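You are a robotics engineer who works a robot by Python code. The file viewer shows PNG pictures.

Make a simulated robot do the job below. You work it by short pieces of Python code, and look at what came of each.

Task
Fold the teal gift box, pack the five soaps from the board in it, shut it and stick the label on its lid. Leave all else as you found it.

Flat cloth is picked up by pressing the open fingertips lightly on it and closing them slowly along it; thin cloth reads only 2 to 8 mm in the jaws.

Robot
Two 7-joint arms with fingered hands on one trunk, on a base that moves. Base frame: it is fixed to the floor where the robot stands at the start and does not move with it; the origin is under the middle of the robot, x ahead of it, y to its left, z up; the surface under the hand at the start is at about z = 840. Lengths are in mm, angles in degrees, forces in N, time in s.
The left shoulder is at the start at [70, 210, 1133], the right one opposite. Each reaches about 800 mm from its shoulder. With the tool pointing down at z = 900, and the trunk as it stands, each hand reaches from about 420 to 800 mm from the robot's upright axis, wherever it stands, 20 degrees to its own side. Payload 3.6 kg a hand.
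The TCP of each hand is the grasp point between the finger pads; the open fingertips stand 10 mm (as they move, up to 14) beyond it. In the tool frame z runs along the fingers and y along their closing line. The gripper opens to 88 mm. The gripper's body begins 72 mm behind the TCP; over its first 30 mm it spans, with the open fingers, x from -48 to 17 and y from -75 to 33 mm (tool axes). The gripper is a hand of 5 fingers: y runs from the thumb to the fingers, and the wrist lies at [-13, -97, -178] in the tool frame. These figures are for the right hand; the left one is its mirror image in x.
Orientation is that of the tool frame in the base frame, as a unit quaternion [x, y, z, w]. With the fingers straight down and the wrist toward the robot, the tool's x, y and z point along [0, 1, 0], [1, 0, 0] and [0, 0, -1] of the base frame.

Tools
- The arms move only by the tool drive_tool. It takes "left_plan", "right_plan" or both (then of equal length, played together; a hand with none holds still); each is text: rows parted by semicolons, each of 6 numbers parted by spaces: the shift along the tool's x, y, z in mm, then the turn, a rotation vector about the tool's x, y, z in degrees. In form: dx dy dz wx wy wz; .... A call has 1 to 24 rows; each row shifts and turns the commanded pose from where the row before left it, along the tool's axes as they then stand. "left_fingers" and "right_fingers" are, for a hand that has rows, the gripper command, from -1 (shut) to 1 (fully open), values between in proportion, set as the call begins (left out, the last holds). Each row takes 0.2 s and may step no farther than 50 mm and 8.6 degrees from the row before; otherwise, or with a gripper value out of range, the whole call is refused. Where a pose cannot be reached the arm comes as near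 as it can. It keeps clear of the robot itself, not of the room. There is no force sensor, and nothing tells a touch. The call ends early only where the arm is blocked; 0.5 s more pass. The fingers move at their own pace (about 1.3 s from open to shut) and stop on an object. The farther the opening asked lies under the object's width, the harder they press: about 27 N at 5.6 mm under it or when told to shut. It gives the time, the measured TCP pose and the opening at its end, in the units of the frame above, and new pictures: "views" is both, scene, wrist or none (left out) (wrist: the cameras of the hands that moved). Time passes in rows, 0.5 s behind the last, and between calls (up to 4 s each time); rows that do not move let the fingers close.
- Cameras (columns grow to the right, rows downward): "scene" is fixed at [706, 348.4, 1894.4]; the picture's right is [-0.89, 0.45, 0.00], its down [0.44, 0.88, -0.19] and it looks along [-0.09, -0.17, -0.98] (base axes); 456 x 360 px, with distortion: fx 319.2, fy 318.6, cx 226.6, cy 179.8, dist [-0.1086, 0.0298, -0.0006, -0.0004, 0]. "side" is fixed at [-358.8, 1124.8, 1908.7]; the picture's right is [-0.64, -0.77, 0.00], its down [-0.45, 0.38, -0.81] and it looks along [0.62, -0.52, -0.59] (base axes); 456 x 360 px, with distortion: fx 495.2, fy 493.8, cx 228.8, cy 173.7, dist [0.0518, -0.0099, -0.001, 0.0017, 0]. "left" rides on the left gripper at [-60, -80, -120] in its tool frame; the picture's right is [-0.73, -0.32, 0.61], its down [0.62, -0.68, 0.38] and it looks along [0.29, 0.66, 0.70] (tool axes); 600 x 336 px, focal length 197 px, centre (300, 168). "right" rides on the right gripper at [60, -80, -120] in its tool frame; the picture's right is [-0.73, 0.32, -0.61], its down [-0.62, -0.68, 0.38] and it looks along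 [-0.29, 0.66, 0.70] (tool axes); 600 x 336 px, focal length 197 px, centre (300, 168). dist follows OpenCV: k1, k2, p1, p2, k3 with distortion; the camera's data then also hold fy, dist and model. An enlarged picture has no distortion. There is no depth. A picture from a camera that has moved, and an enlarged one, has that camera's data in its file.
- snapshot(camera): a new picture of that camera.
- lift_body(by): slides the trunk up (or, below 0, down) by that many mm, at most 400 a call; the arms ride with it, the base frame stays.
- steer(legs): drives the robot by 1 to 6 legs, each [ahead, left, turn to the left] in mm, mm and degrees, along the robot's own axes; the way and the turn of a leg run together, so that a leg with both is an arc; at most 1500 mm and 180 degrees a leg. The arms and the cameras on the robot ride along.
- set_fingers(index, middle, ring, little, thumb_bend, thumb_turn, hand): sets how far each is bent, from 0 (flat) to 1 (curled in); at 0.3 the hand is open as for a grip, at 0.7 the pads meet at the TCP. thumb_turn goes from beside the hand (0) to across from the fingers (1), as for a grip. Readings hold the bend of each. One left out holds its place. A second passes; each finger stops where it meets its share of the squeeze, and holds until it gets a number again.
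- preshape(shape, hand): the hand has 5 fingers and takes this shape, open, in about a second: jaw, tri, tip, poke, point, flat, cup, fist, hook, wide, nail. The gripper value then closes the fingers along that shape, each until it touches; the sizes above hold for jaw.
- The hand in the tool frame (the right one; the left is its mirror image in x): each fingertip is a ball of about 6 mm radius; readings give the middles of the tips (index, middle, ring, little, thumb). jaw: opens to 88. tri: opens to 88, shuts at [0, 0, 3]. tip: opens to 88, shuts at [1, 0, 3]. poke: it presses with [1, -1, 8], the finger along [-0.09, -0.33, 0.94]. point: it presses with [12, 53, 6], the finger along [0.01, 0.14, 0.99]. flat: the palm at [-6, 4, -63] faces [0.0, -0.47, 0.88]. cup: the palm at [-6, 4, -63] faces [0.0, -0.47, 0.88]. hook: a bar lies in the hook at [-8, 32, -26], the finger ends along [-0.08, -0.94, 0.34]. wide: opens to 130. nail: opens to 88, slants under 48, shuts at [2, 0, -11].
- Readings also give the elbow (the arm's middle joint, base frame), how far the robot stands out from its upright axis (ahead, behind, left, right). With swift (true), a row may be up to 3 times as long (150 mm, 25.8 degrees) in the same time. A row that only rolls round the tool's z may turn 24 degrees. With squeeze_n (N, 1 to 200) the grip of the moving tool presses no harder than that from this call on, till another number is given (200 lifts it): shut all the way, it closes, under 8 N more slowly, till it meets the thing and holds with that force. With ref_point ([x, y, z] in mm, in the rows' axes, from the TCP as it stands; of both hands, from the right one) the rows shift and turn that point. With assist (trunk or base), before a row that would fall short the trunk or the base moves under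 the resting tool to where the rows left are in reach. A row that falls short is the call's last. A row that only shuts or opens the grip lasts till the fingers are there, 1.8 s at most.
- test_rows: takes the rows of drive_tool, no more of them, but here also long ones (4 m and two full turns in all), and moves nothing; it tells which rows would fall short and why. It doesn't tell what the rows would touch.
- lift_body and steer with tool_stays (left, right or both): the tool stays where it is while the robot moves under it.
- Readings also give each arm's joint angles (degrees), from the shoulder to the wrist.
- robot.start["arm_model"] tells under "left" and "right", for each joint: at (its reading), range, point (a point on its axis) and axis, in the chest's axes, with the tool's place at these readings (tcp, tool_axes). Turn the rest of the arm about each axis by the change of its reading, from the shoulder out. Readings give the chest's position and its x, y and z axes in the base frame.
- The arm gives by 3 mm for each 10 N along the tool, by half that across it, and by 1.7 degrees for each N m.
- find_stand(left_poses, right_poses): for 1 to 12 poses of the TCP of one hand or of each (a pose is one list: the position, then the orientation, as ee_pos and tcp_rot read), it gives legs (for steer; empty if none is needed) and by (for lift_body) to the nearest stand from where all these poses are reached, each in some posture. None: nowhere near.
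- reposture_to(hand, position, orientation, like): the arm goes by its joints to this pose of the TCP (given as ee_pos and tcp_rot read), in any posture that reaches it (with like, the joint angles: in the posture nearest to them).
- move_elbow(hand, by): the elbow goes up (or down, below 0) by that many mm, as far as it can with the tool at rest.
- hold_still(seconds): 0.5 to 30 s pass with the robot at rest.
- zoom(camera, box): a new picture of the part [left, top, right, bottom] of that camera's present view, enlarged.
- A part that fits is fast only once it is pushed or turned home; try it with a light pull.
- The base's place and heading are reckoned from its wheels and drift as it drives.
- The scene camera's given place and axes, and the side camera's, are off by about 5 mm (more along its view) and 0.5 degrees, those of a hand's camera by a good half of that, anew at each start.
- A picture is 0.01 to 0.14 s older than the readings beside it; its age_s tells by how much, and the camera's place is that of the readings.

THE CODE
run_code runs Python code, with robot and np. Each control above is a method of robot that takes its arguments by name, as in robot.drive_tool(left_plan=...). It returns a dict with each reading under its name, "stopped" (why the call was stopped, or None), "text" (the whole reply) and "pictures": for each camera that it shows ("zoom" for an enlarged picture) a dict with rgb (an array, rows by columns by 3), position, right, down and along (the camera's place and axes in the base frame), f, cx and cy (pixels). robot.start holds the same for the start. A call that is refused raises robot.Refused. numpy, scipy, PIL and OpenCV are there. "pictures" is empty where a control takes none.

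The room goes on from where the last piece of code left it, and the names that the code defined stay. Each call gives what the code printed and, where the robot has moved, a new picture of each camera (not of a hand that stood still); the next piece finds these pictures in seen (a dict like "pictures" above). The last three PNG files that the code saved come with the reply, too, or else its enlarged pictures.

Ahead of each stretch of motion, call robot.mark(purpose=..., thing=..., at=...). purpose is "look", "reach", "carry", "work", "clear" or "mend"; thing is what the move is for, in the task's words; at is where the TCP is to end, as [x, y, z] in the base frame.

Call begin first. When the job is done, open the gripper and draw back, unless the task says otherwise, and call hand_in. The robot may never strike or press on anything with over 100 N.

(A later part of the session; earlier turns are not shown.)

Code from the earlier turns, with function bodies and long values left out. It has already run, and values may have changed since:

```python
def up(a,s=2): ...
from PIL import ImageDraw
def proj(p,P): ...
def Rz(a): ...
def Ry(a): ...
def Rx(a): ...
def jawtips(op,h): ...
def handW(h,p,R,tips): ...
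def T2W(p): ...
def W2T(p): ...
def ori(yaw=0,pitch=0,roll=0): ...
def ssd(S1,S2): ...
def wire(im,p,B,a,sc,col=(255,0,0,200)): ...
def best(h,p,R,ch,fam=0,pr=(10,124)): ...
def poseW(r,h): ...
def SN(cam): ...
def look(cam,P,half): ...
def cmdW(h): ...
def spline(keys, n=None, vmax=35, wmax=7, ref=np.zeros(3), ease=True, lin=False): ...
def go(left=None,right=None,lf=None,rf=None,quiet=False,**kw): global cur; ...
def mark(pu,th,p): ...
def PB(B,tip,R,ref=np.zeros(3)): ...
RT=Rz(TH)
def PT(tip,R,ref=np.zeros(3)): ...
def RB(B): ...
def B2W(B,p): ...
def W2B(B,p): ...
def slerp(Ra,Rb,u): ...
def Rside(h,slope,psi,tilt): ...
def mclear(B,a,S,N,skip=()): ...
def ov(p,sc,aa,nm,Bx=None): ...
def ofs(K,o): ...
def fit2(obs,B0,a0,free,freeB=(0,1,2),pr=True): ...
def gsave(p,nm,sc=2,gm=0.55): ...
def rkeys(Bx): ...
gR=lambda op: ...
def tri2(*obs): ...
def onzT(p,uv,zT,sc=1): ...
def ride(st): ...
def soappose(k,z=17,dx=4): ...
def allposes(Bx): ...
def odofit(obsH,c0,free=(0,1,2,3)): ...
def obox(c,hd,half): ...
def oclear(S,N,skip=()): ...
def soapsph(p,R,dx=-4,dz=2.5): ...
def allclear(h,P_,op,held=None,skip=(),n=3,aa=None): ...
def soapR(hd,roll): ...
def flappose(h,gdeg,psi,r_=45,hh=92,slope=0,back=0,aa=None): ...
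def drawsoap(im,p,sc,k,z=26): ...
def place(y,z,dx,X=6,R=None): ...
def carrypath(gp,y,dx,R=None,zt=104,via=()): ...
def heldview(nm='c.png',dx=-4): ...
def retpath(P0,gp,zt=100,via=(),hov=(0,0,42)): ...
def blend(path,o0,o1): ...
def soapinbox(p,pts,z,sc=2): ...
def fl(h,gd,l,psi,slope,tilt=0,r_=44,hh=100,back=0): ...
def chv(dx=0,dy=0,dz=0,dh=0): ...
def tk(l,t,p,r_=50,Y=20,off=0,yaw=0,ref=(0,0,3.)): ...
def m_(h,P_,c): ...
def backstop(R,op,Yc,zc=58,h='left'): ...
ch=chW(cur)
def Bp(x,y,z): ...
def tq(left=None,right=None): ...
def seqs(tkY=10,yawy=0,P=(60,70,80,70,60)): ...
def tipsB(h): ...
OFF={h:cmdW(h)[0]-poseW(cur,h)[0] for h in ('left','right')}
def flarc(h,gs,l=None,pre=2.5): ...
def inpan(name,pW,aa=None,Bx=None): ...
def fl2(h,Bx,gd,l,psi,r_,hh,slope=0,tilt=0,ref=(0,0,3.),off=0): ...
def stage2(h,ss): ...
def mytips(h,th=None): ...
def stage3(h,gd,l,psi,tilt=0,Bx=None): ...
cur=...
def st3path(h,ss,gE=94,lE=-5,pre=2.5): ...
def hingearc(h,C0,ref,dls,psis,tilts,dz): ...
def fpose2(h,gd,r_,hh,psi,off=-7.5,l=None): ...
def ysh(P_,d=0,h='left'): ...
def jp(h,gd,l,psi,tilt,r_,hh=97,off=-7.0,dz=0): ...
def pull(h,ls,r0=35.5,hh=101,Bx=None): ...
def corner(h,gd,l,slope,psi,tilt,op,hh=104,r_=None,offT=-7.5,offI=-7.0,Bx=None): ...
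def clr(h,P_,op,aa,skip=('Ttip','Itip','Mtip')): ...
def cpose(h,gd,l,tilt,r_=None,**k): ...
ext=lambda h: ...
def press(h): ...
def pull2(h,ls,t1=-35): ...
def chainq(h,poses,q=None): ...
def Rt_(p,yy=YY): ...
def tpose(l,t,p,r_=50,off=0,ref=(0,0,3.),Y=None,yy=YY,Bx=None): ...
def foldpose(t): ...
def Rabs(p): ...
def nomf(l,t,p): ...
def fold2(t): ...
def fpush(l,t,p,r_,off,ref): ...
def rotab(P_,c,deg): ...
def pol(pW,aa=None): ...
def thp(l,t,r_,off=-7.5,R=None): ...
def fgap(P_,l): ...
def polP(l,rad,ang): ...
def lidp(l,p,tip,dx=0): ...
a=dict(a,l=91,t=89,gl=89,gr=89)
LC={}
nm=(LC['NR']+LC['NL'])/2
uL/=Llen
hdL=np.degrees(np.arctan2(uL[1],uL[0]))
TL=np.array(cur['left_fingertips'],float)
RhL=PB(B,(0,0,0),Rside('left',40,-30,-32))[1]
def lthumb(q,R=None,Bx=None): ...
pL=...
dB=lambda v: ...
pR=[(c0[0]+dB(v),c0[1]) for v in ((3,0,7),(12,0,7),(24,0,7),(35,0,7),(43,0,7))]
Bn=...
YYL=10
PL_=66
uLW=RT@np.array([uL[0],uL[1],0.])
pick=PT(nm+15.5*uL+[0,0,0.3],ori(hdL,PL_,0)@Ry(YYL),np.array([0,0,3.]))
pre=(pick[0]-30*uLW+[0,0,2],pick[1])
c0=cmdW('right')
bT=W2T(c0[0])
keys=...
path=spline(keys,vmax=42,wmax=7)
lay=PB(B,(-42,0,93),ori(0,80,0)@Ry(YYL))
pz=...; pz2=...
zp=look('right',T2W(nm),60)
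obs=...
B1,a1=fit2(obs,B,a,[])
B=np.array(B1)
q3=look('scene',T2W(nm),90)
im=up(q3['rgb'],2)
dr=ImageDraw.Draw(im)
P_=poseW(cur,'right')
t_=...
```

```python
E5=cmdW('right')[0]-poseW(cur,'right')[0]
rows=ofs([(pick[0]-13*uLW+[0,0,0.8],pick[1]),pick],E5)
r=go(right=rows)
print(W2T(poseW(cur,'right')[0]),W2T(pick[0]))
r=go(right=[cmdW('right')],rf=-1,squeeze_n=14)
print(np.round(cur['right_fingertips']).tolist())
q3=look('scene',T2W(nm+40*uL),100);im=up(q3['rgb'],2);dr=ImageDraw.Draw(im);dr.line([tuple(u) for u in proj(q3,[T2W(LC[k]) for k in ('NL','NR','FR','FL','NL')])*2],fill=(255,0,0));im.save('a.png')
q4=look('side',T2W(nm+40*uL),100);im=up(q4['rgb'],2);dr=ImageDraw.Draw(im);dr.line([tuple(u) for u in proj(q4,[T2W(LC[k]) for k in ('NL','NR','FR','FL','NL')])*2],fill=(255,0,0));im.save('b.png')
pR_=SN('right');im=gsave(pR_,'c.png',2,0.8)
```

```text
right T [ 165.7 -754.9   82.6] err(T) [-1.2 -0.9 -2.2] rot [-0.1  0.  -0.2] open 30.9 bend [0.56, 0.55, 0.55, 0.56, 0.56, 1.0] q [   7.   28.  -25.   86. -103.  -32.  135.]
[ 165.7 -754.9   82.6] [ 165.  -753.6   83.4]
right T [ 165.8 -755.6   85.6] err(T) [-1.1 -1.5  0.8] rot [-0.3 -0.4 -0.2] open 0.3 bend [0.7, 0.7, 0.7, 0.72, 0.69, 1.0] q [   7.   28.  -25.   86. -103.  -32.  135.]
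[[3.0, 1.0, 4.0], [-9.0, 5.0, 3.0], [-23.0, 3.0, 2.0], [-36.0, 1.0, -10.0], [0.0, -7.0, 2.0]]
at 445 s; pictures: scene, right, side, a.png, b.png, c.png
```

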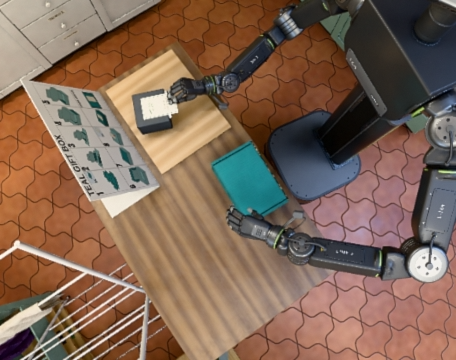

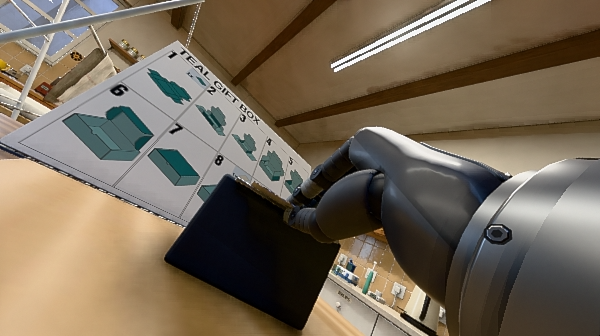

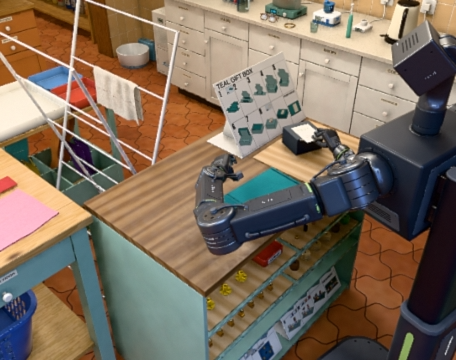

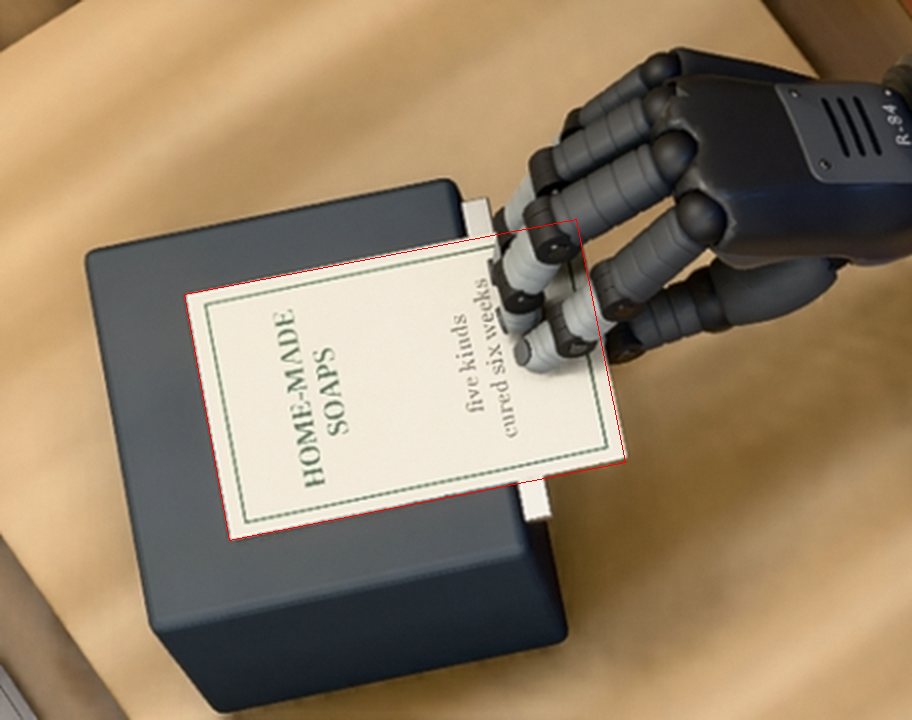

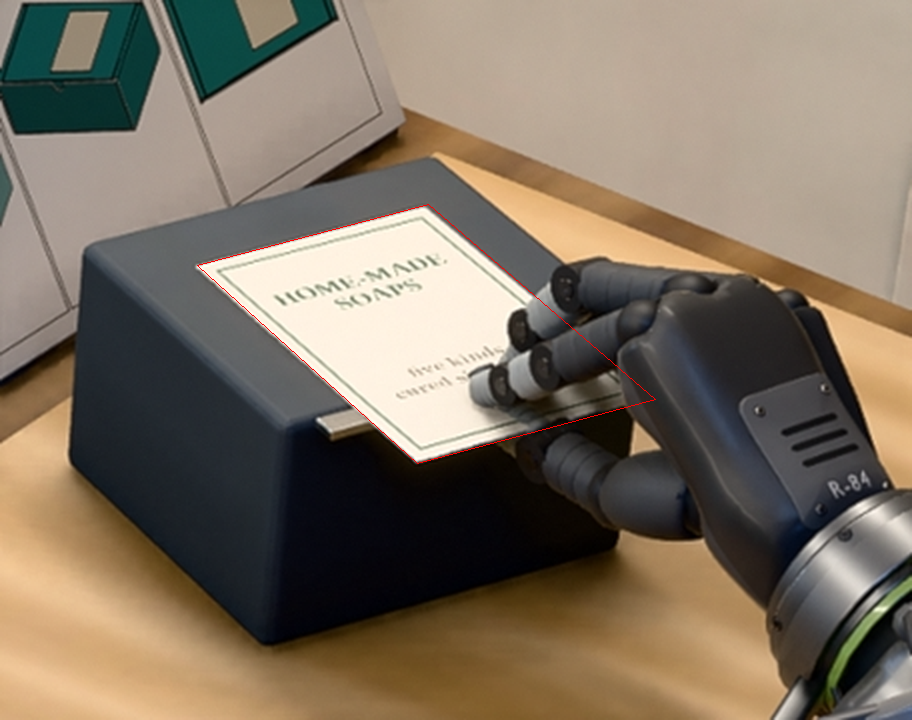

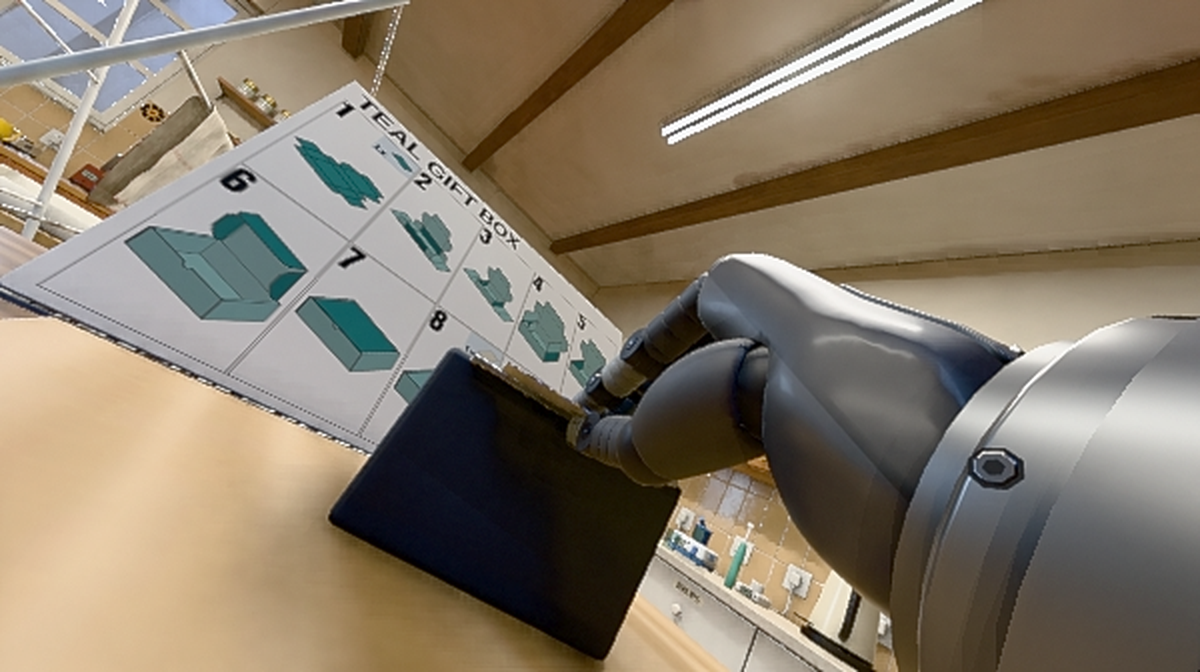

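```python
c0=cmdW('right')
rows=[(c0[0]-b_*uLW+[0,0,u_],c0[1]) for b_,u_ in ((3,4),(9,9),(17,16),(27,25))]
mark('carry','label',lay[0])
r=go(right=rows)
print(np.round(cur['right_fingertips']).tolist())
q3=look('scene',T2W(nm+30*uL),110);im=up(q3['rgb'],2);dr=ImageDraw.Draw(im);dr.line([tuple(u) for u in proj(q3,[T2W(LC[k]) for k in ('NL','NR','FR','FL','NL')])*2],fill=(255,0,0));im.save('a.png')
q4=look('side',T2W(nm+30*uL),110);im=up(q4['rgb'],2);dr=ImageDraw.Draw(im);dr.line([tuple(u) for u in proj(q4,[T2W(LC[k]) for k in ('NL','NR','FR','FL','NL')])*2],fill=(255,0,0));im.save('b.png')
pR_=SN('right');im=gsave(pR_,'c.png',2,0.8)
```

```text
right T [ 140.5 -744.3  107.4] err(T) [-1.4 -0.5 -2.4] rot [-0.1  0.  -0.2] open 0.3 bend [0.7, 0.71, 0.72, 0.72, 0.7, 1.0] q [  1.  28. -20.  97. -96. -29. 124.]
[[6.0, 1.0, 4.0], [-9.0, 5.0, 3.0], [-23.0, 0.0, -1.0], [-35.0, 0.0, -10.0], [0.0, -6.0, 1.0]]
at 446 s; pictures: scene, right, side, a.png, b.png, c.png
```

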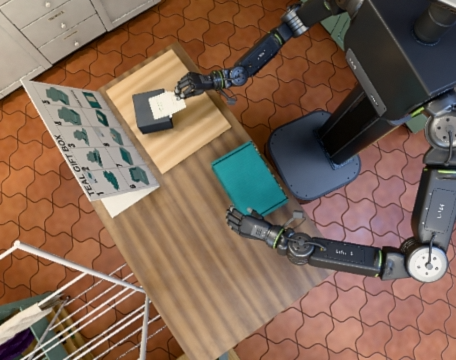

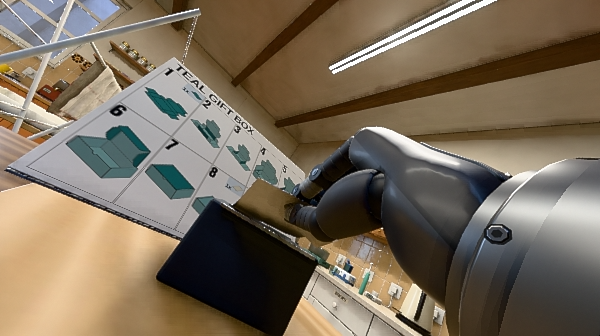

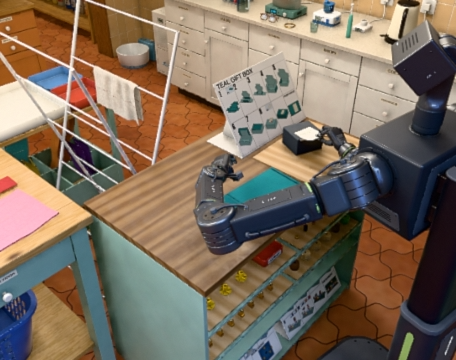

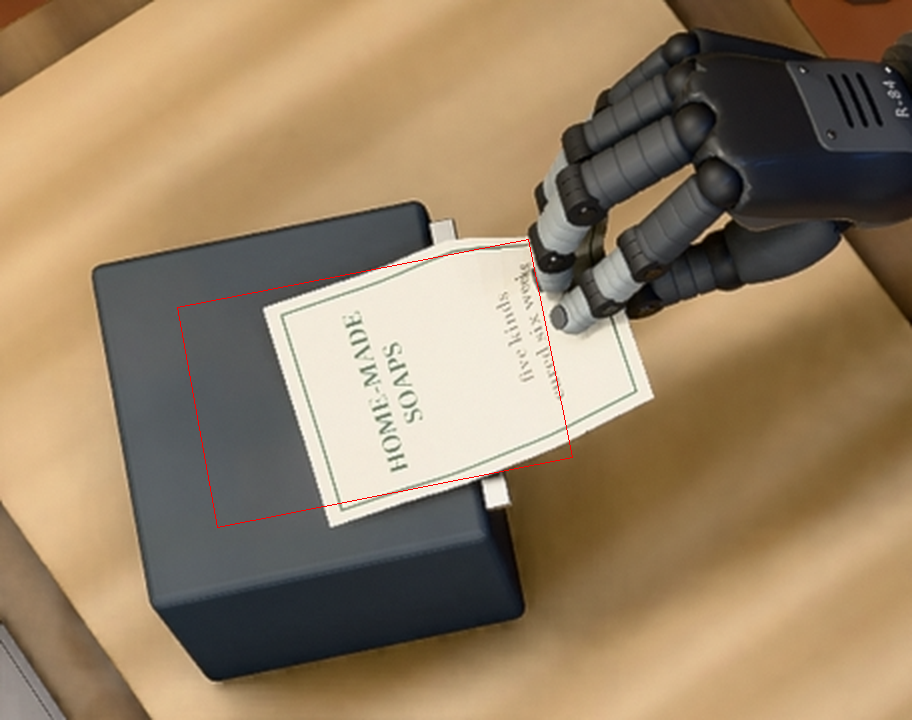

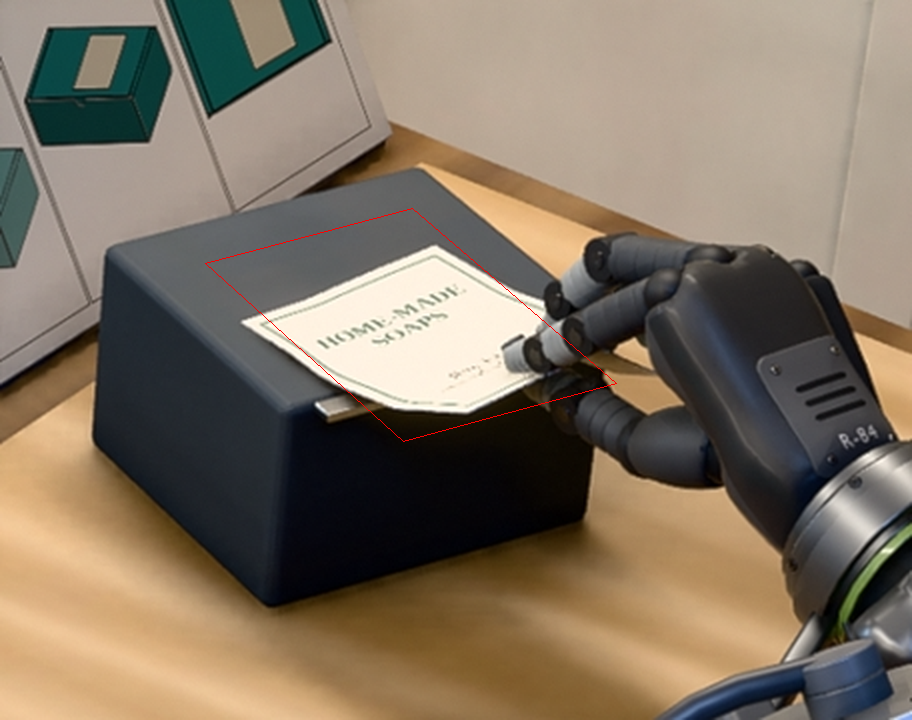

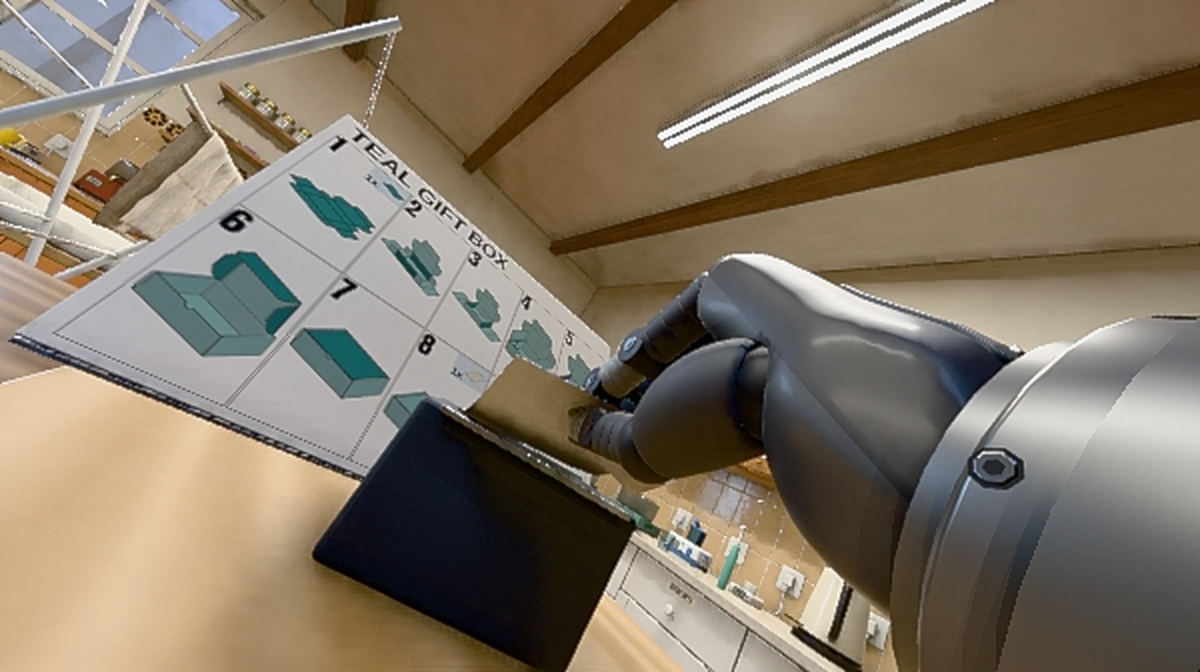

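```python
c0=cmdW('right')
Rlay=PB(B,(0,0,0),ori(0,84,0)@Ry(YYL))[1]
keys=[c0,(c0[0]-18*uLW+[0,0,34],slerp(c0[1],Rlay,0.2)),(T2W((92,-690,165)),slerp(c0[1],Rlay,0.6)),(T2W((66,-590,168)),Rlay)]
path=spline(keys,vmax=32,wmax=6);print(len(path))
hov=PB(B,(-45,0,150),ori(0,84,0)@Ry(YYL));lay=PB(B,(-45,0,92),ori(0,80,0)@Ry(YYL))
t_=tq(right=path+[hov,lay]);print(t_)
if 'every row' in t_[0]:
    r=go(right=path)
    P_=poseW(cur,'right');cL=P_[0]+45*P_[1][:,2]-[0,0,10]
    print(np.round(cur['right_fingertips']).tolist())
    q3=look('scene',cL,100);up(q3['rgb'],2).save('a.png')
    q4=look('side',cL,100);up(q4['rgb'],2).save('b.png')
    q5=look('left',cL,110);up(q5['rgb'],2).save('c.png')
    pR_=SN('right')
```

```text
7
['every row is in reach']
right T [  63.6 -590.3  167.7] err(T) [-2.4 -0.3 -0.3] rot [ 0.2 -0.2  0.1] open 0.3 bend [0.7, 0.71, 0.72, 0.72, 0.7, 1.0] q [  -3.   33.  -37.  110. -123.  -43.  142.]
[[6.0, 1.0, 4.0], [-9.0, 5.0, 3.0], [-23.0, -0.0, -1.0], [-35.0, 0.0, -10.0], [0.0, -6.0, 1.0]]
at 448 s; pictures: scene, right, side, a.png, b.png, c.png
```

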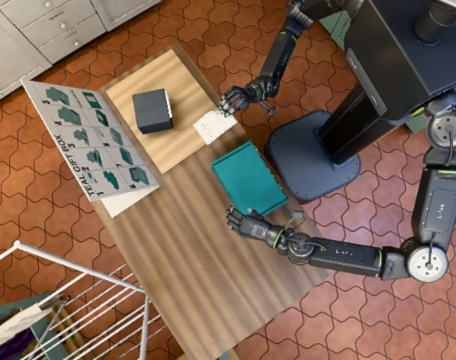

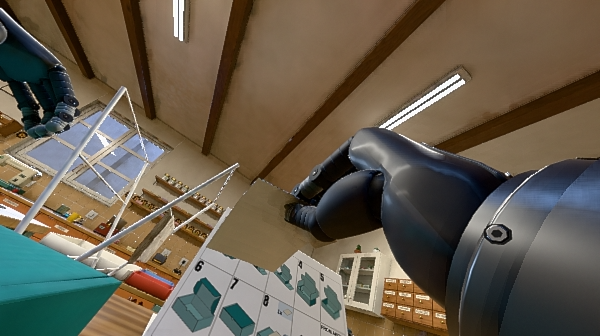

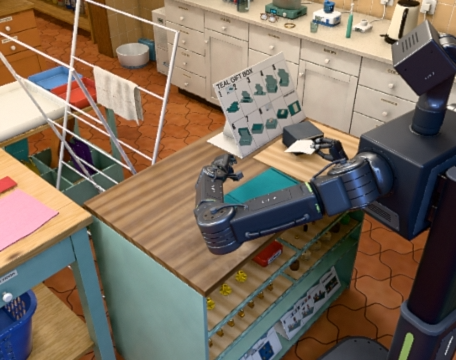

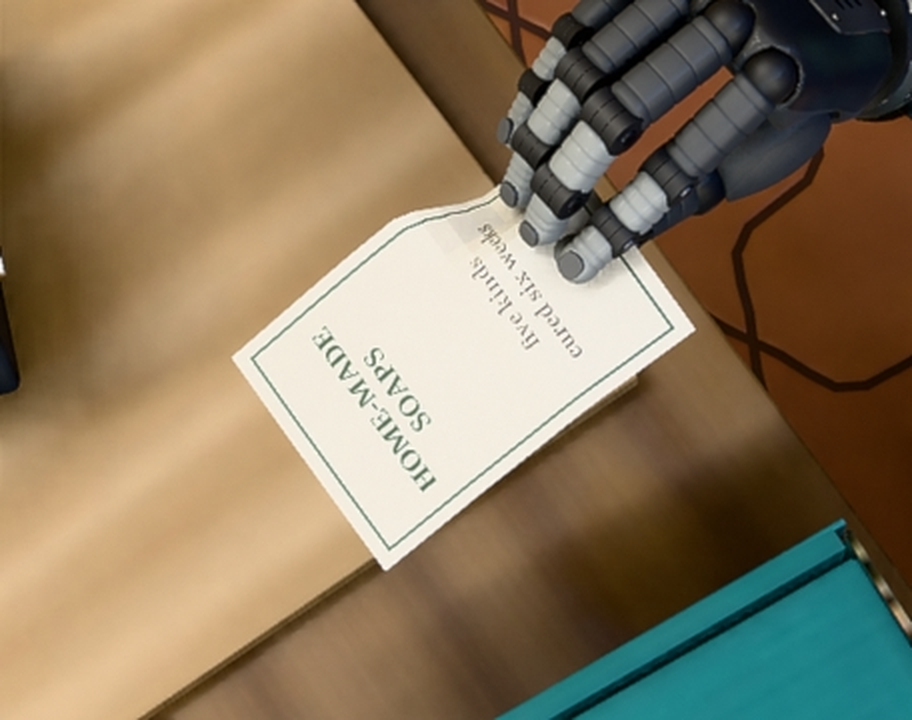

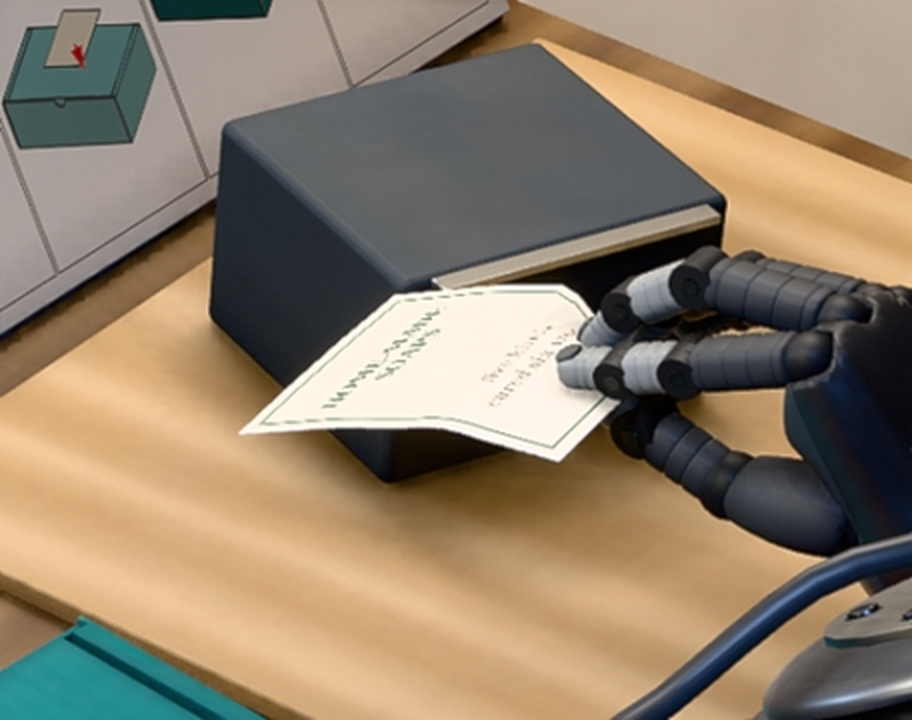

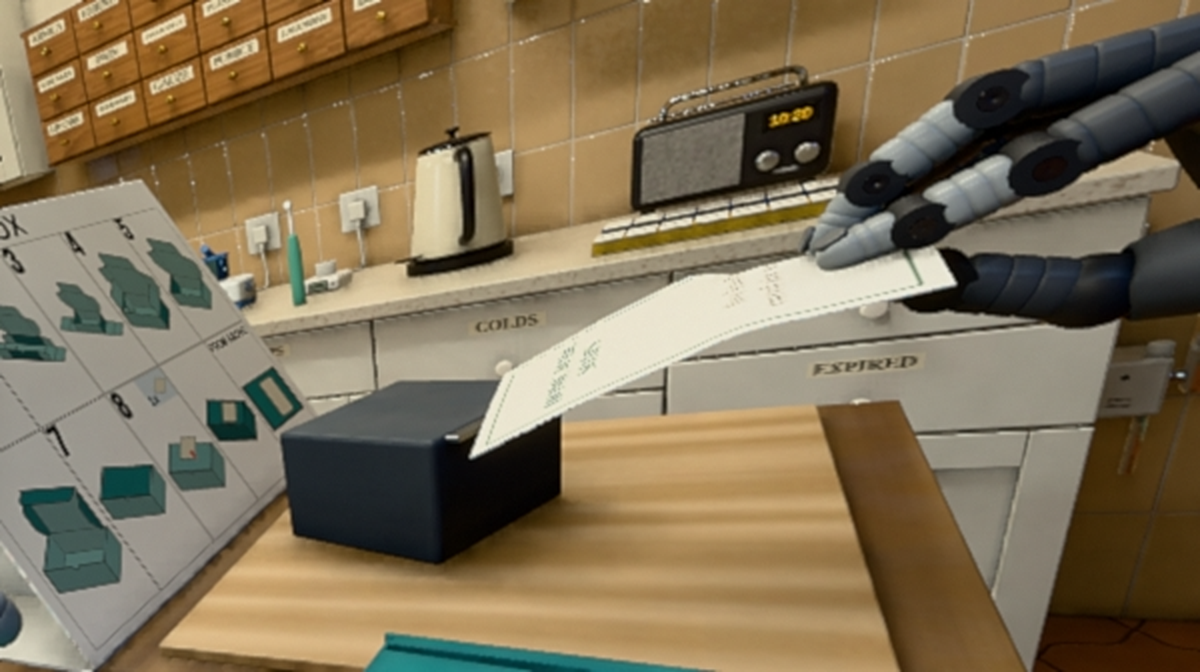

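```python
LW={}
for k,u,v,w in (('FR',(232,358),(395,294),(503,377)),('FL',(386,570),(239,433),(470,458)),('NL',(696,330),(558,461),(957,286)),('kR',(392,219),(563,286),(703,275))):
    t_=tri2((q3,2,u),(q4,2,v),(q5,2,w));LW[k]=t_[0];print(k,W2B(B,t_[0]).round(1),t_[1],'tool',(P_[1].T@(t_[0]-P_[0])).round(1))
b={k:W2B(B,v) for k,v in LW.items()};print('TCP',W2B(B,P_[0]).round(1))
d=b['FL']-b['FR'];print('far edge',np.linalg.norm(d),np.degrees(np.arctan2(-d[0],d[1])),d[2])
d=b['FL']-b['NL'];print('left edge',np.linalg.norm(d),np.degrees(np.arctan2(d[1],d[0])),d[2])
im=gsave(pR_,'c.png',2,0.8)
zp=look('right',P_[0],70);gsave(zp,'b.png',2,0.7)
```

```text
FR [  64.1 -232.6  134.1] [0.6, 0.5, 0.4] tool [-49.4 -23.6  91.6]
FL [  57.1 -157.4  124.8] [0.6, 0.8, 0.5] tool [ 25.8 -33.8  98.8]
NL [ -48.6 -161.2  163.8] [0.8, 1.1, 0.4] tool [41.1 -5.6 -9.2]
kR [   6.1 -233.9  162.6] [1.5, 1.7, 2.2] tool [-39.9  -1.1  31.7]
TCP [ -31.8 -200.1  167.7]
far edge 76.16516736360049 5.342394072477385 -9.305448386413332
left edge 112.71546882552218 2.0759051036883536 -39.04039607701861
at 448 s; pictures: c.png, b.png
```

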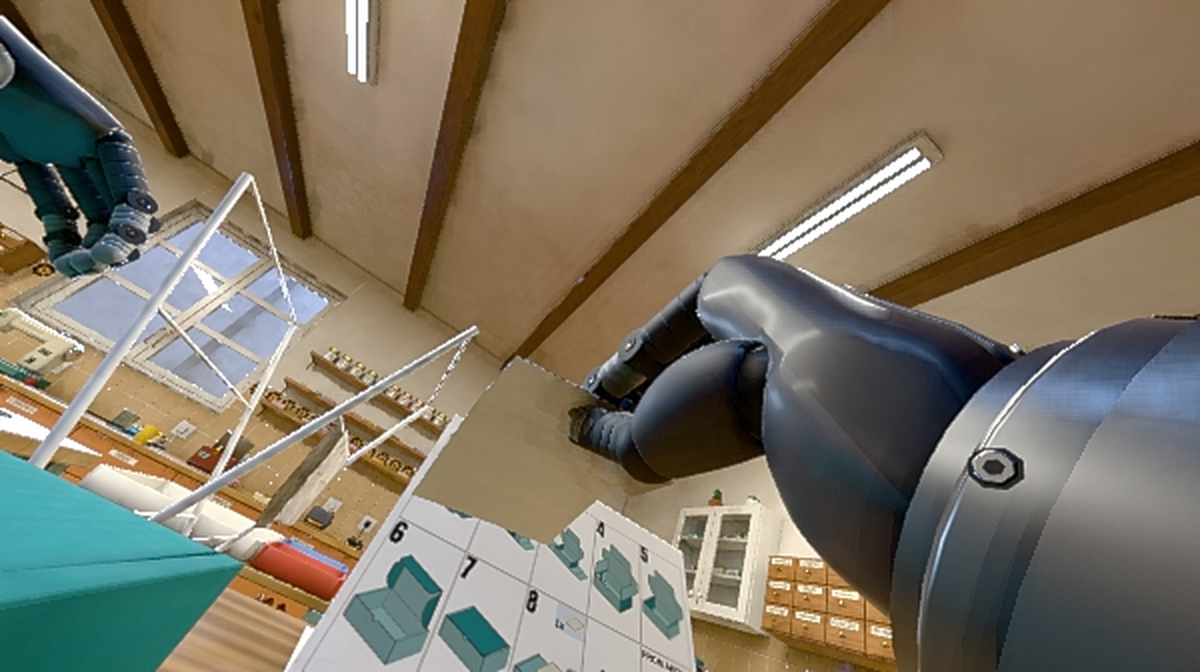

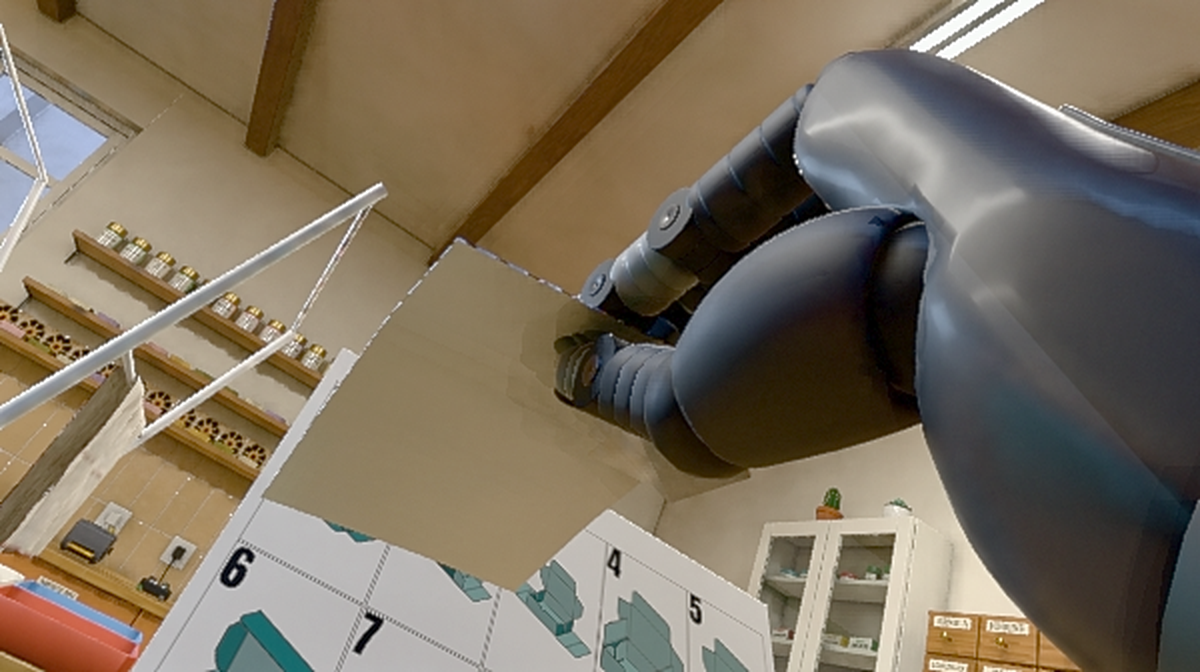

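```python
Pm=poseW(cur,'right');E6=cmdW('right')[0]-Pm[0]
LT={k:Pm[1].T@(v-Pm[0]) for k,v in LW.items()}
RBm=RB(B);Rh=RBm@Rz(-2.6)@Rx(4)@RBm.T@Pm[1]
fmid=(LT['FR']+LT['FL'])/2
hov=(B2W(B,(59.3,0,88))-Rh@fmid,Rh);print(W2B(B,hov[0]).round(1),{k:W2B(B,hov[0]+Rh@v).round(1) for k,v in LT.items()})
b0=W2B(B,Pm[0]);bh=W2B(B,hov[0])
keys=[Pm,(Bp(b0[0],-110,160),slerp(Pm[1],Rh,0.5)),(Bp(bh[0],-30,142),Rh),hov]
path=spline(keys,vmax=34,wmax=6);print(len(path))
SLh=handW('left',*poseW(cur,'left'),TL)[0]
print(round(ssd(SLh,handW('right',*hov,jawtips(0,'right'))[0])),min(np.linalg.norm(SLh[:,:3]-(hov[0]+Rh@LT['FL']),axis=1)-SLh[:,3]),allclear('right',hov,0))
path=ofs(path,E6)
t_=tq(right=path);print(t_)
if 'every row' in t_[0]:
    r=go(right=path)
    cL=B2W(B,(0,0,90))
    q3=look('scene',cL,105);ov(q3,2,a,'a.png')
    q5=look('left',cL,95);ov(q5,2,a,'b.png')
    pR_=SN('right');im=gsave(pR_,'c.png',2,0.7);wire(im,pR_,B,a,2).save('c.png')
```

```text
[-33.4  -3.5 125.8] {'FR': array([ 61.1, -38. ,  90. ]), 'FL': array([57.5, 38. , 86. ]), 'NL': array([-48.4,  36.2, 124.7]), 'kR': array([  3. , -38.5, 118.4])}
6
99 48.70469159094038 [(30.5, 'f:Tbase'), (32.9, 'l:Tbase'), (32.9, 't:Tbase')]
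['every row is in reach']
right T [  74.4 -394.5  123.3] err(T) [-1.9 -0.8 -2.8] rot [ 0.  -0.2 -0.4] open 0.3 bend [0.7, 0.71, 0.72, 0.72, 0.7, 1.0] q [   2.    2.  -53.   86. -133.  -54.  131.]
at 450 s; pictures: scene, right, side, a.png, b.png, c.png
```

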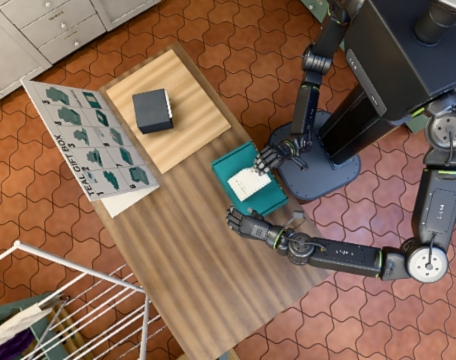

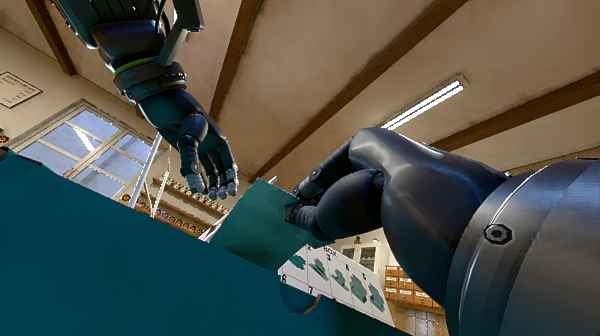

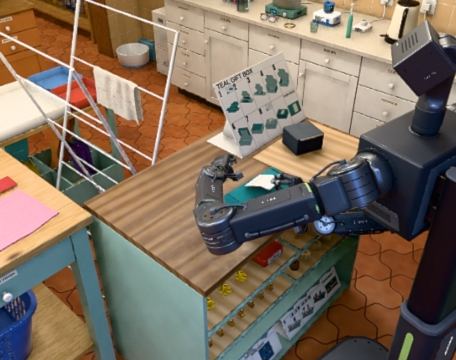

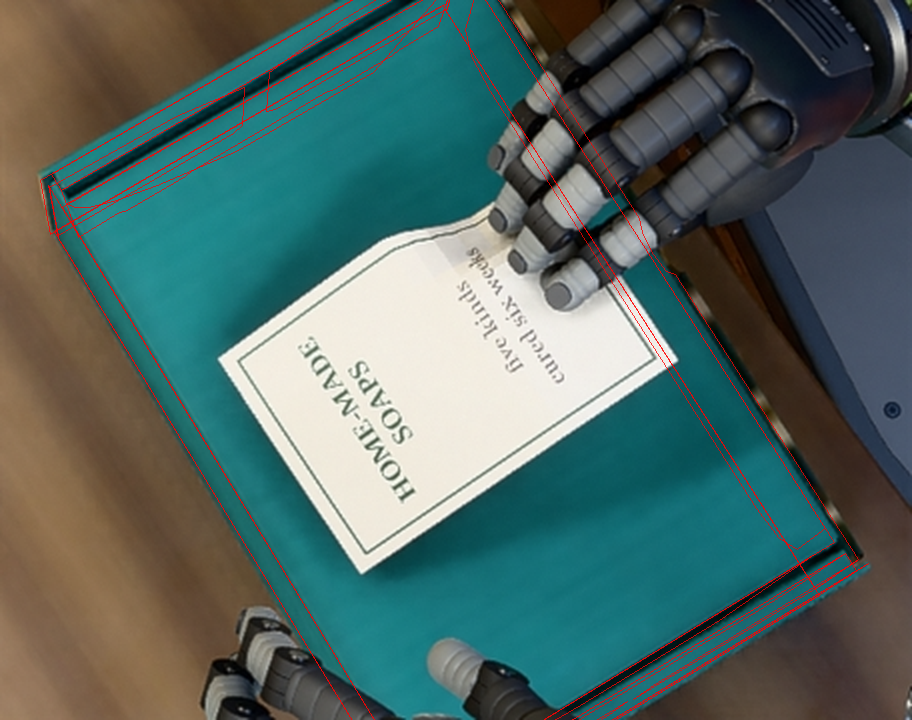

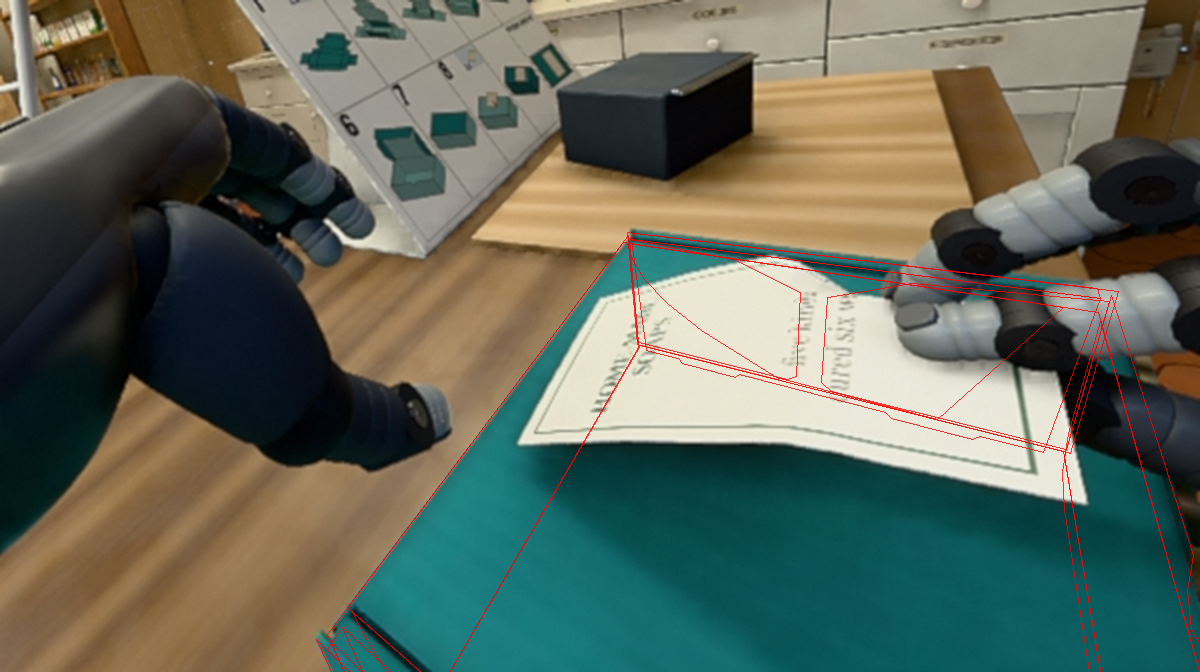

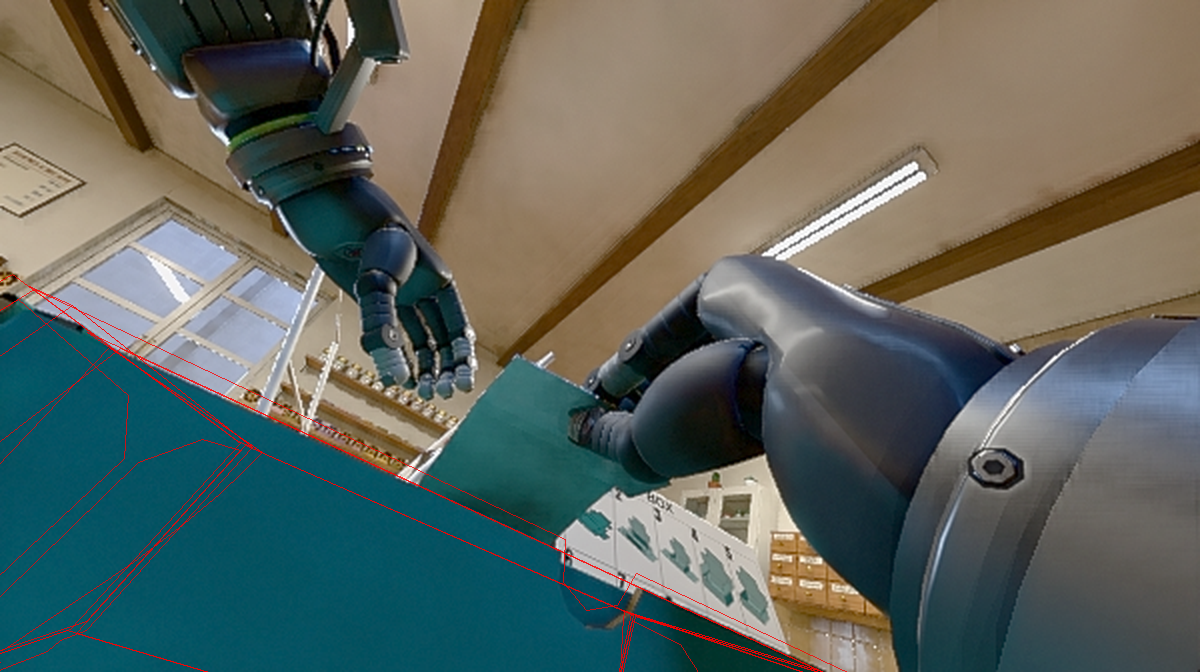

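```python
LW={}
for k,u,w in (('FR',(218,358),(599,298)),('FL',(361,574),(518,445)),('NL',(679,359),(1088,504))):
    t_=tri2((q3,2,u),(q5,2,w));LW[k]=t_[0];print(k,W2B(B,t_[0]).round(1),t_[1])
Pm=poseW(cur,'right');print('TCP',W2B(B,Pm[0]).round(1))
qq=look('scene',B2W(B,(0,0,75)),140);up(qq['rgb'],2).save('a.png')
print(soapinbox(q3,[(64,202),(838,540),(39,179),(869,567)],74.5).round(1))
```

```text
FR [ 59.1 -36.9  87.6] [0.0, 0.0]
FL [55.7 39.  82.3] [0.3, 0.3]
NL [-49.2  36.8 124. ] [0.2, 0.2]
TCP [-32.8  -4.  123.3]
[[  72.9 -104.1   74.5]
 [ -71.5  102.8   74.5]
 [  75.7 -114.2   74.5]
 [ -74.9  114.3   74.5]]
at 450 s; pictures: a.png
```

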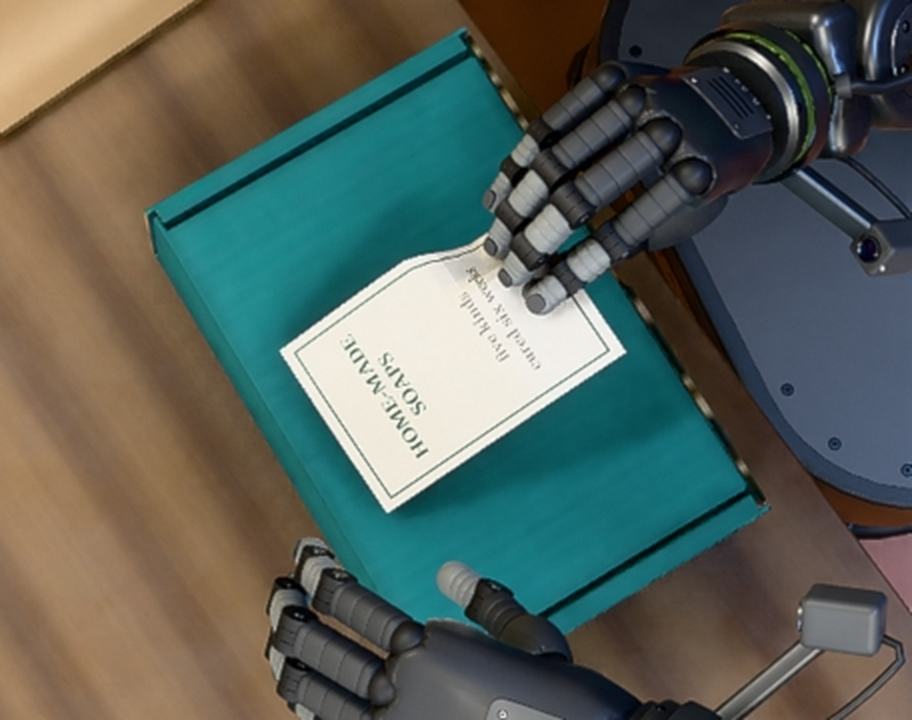

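```python
E6=cmdW('right')[0]-Pm[0];Rc0=cmdW('right')[1]
def Radj(dyaw,dp,droll): return RBm@Rz(dyaw)@Ry(dp)@Rx(droll)@RBm.T@Rc0
K=[((-32,-2.9,117),Radj(-1.4,0,0)),((-32.8,-2.8,110),Radj(-1.4,1,-0.5)),((-34.7,-2.7,102),Radj(-1.4,4,-1.5)),((-36.3,-2.7,95),Radj(-1.4,7.5,-2.5)),((-37,-2.7,91),Radj(-1.4,10,-3))]
K=[(B2W(B,q),R) for q,R in K]
print(np.degrees(np.arccos(-K[-1][1][2,2])),allclear('right',K[-1],0,n=5))
rows=ofs(K,E6-np.array([0,0,1.0]))
t_=tq(right=rows);print(t_)
if 'every row' in t_[0]:
    mark('carry','label',K[-1][0])
    r=go(right=rows)
    print(W2B(B,poseW(cur,'right')[0]).round(1))
    tgt=[B2W(B,(x,y,74)) for x,y in ((58.3,37.9),(58.3,-38.9),(-56.3,-38.9),(-56.3,37.9),(58.3,37.9))]
    def showlab(p,nm_,sc=2):
        im=up(p['rgb'],sc);ImageDraw.Draw(im).line([tuple(u) for u in proj(p,tgt)*sc],fill=(255,0,0));im.save(nm_)
    cL=B2W(B,(0,0,80))
    q3=look('scene',cL,105);showlab(q3,'a.png')
    q5=look('left',cL,95);showlab(q5,'b.png')
```

```text
74.71735106374639 [(3.4, 'l:Ttip'), (5.6, 'f:Tbase'), (6.5, 't:Tmid'), (53.6, 'table:ring'), (61.5, 'gr:Ltip')]
['every row is in reach']
right T [  69.9 -391.6   91.7] err(T) [-2.2  0.6 -1.2] rot [-0.1 -0.3 -0.1] open 0.3 bend [0.71, 0.7, 0.72, 0.72, 0.69, 1.0] q [  -3.    1.  -50.   89. -127.  -46.  123.]
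[-37.4  -1.4  91.7]
at 452 s; pictures: scene, right, side, a.png, b.png
```

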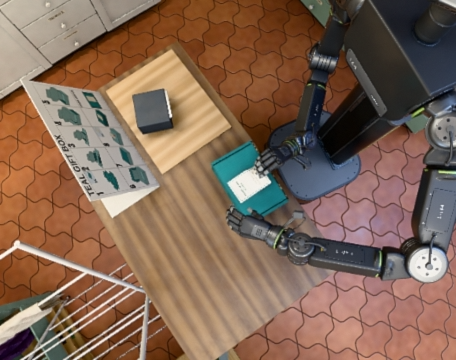

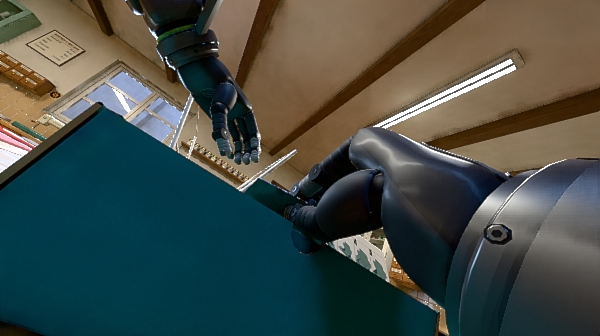

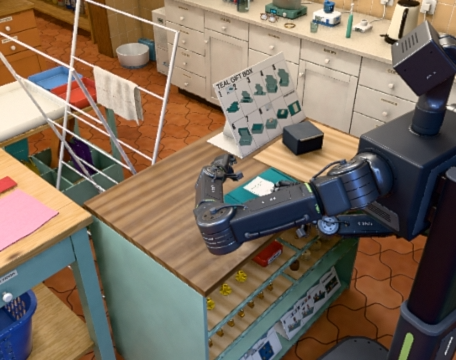

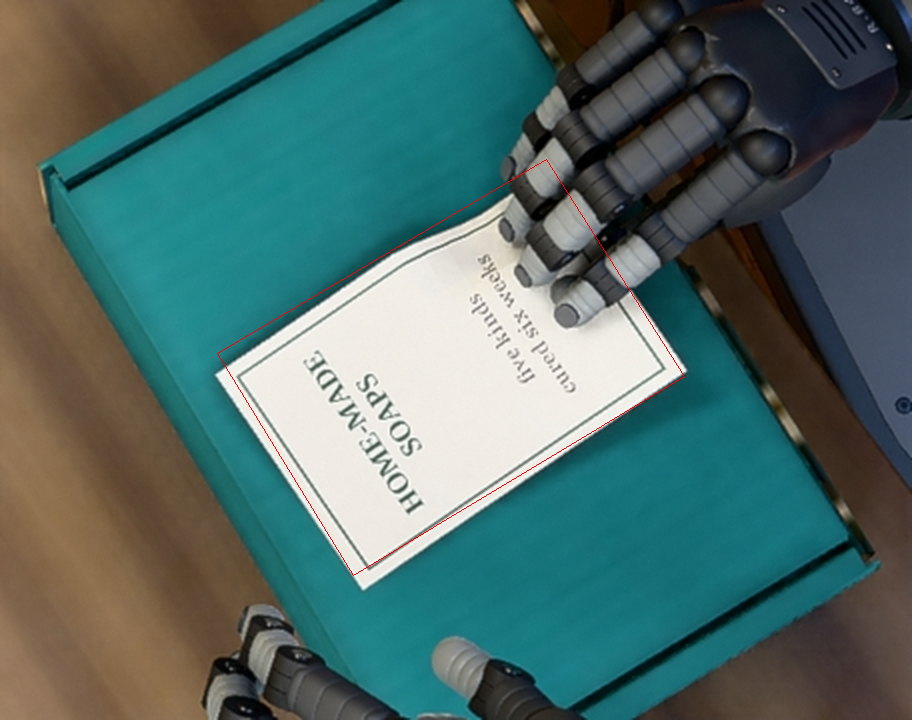

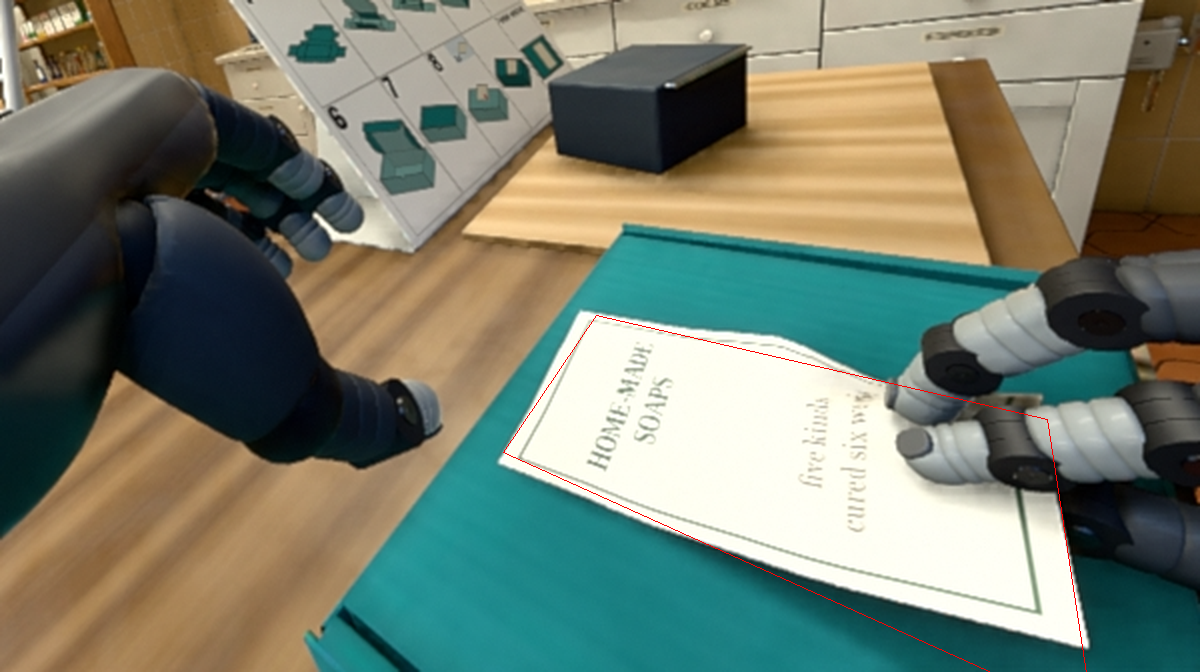

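```python
for k,u,w in (('FR',(215,375),(579,311)),('FL',(361,590),(497,461)),('NL',(688,372),(1089,649))):
    t_=tri2((q3,2,u),(q5,2,w));LW[k]=t_[0];print(k,W2B(B,t_[0]).round(1),t_[1])
print(soapinbox(q3,[(64,190),(848,540),(38,166),(879,567)],74.5).round(1))
```

```text
FR [ 62.8 -33.3  78.8] [0.0, 0.0]
FL [58.6 42.3 74.5] [0.3, 0.3]
NL [-53.4  38.6  92.3] [0.3, 0.3]
[[  72.  -105.2   74.5]
 [ -70.9  103.3   74.5]
 [  74.9 -115.6   74.5]
 [ -74.3  114.6   74.5]]
at 452 s; pictures: none, as the robot has not moved
```

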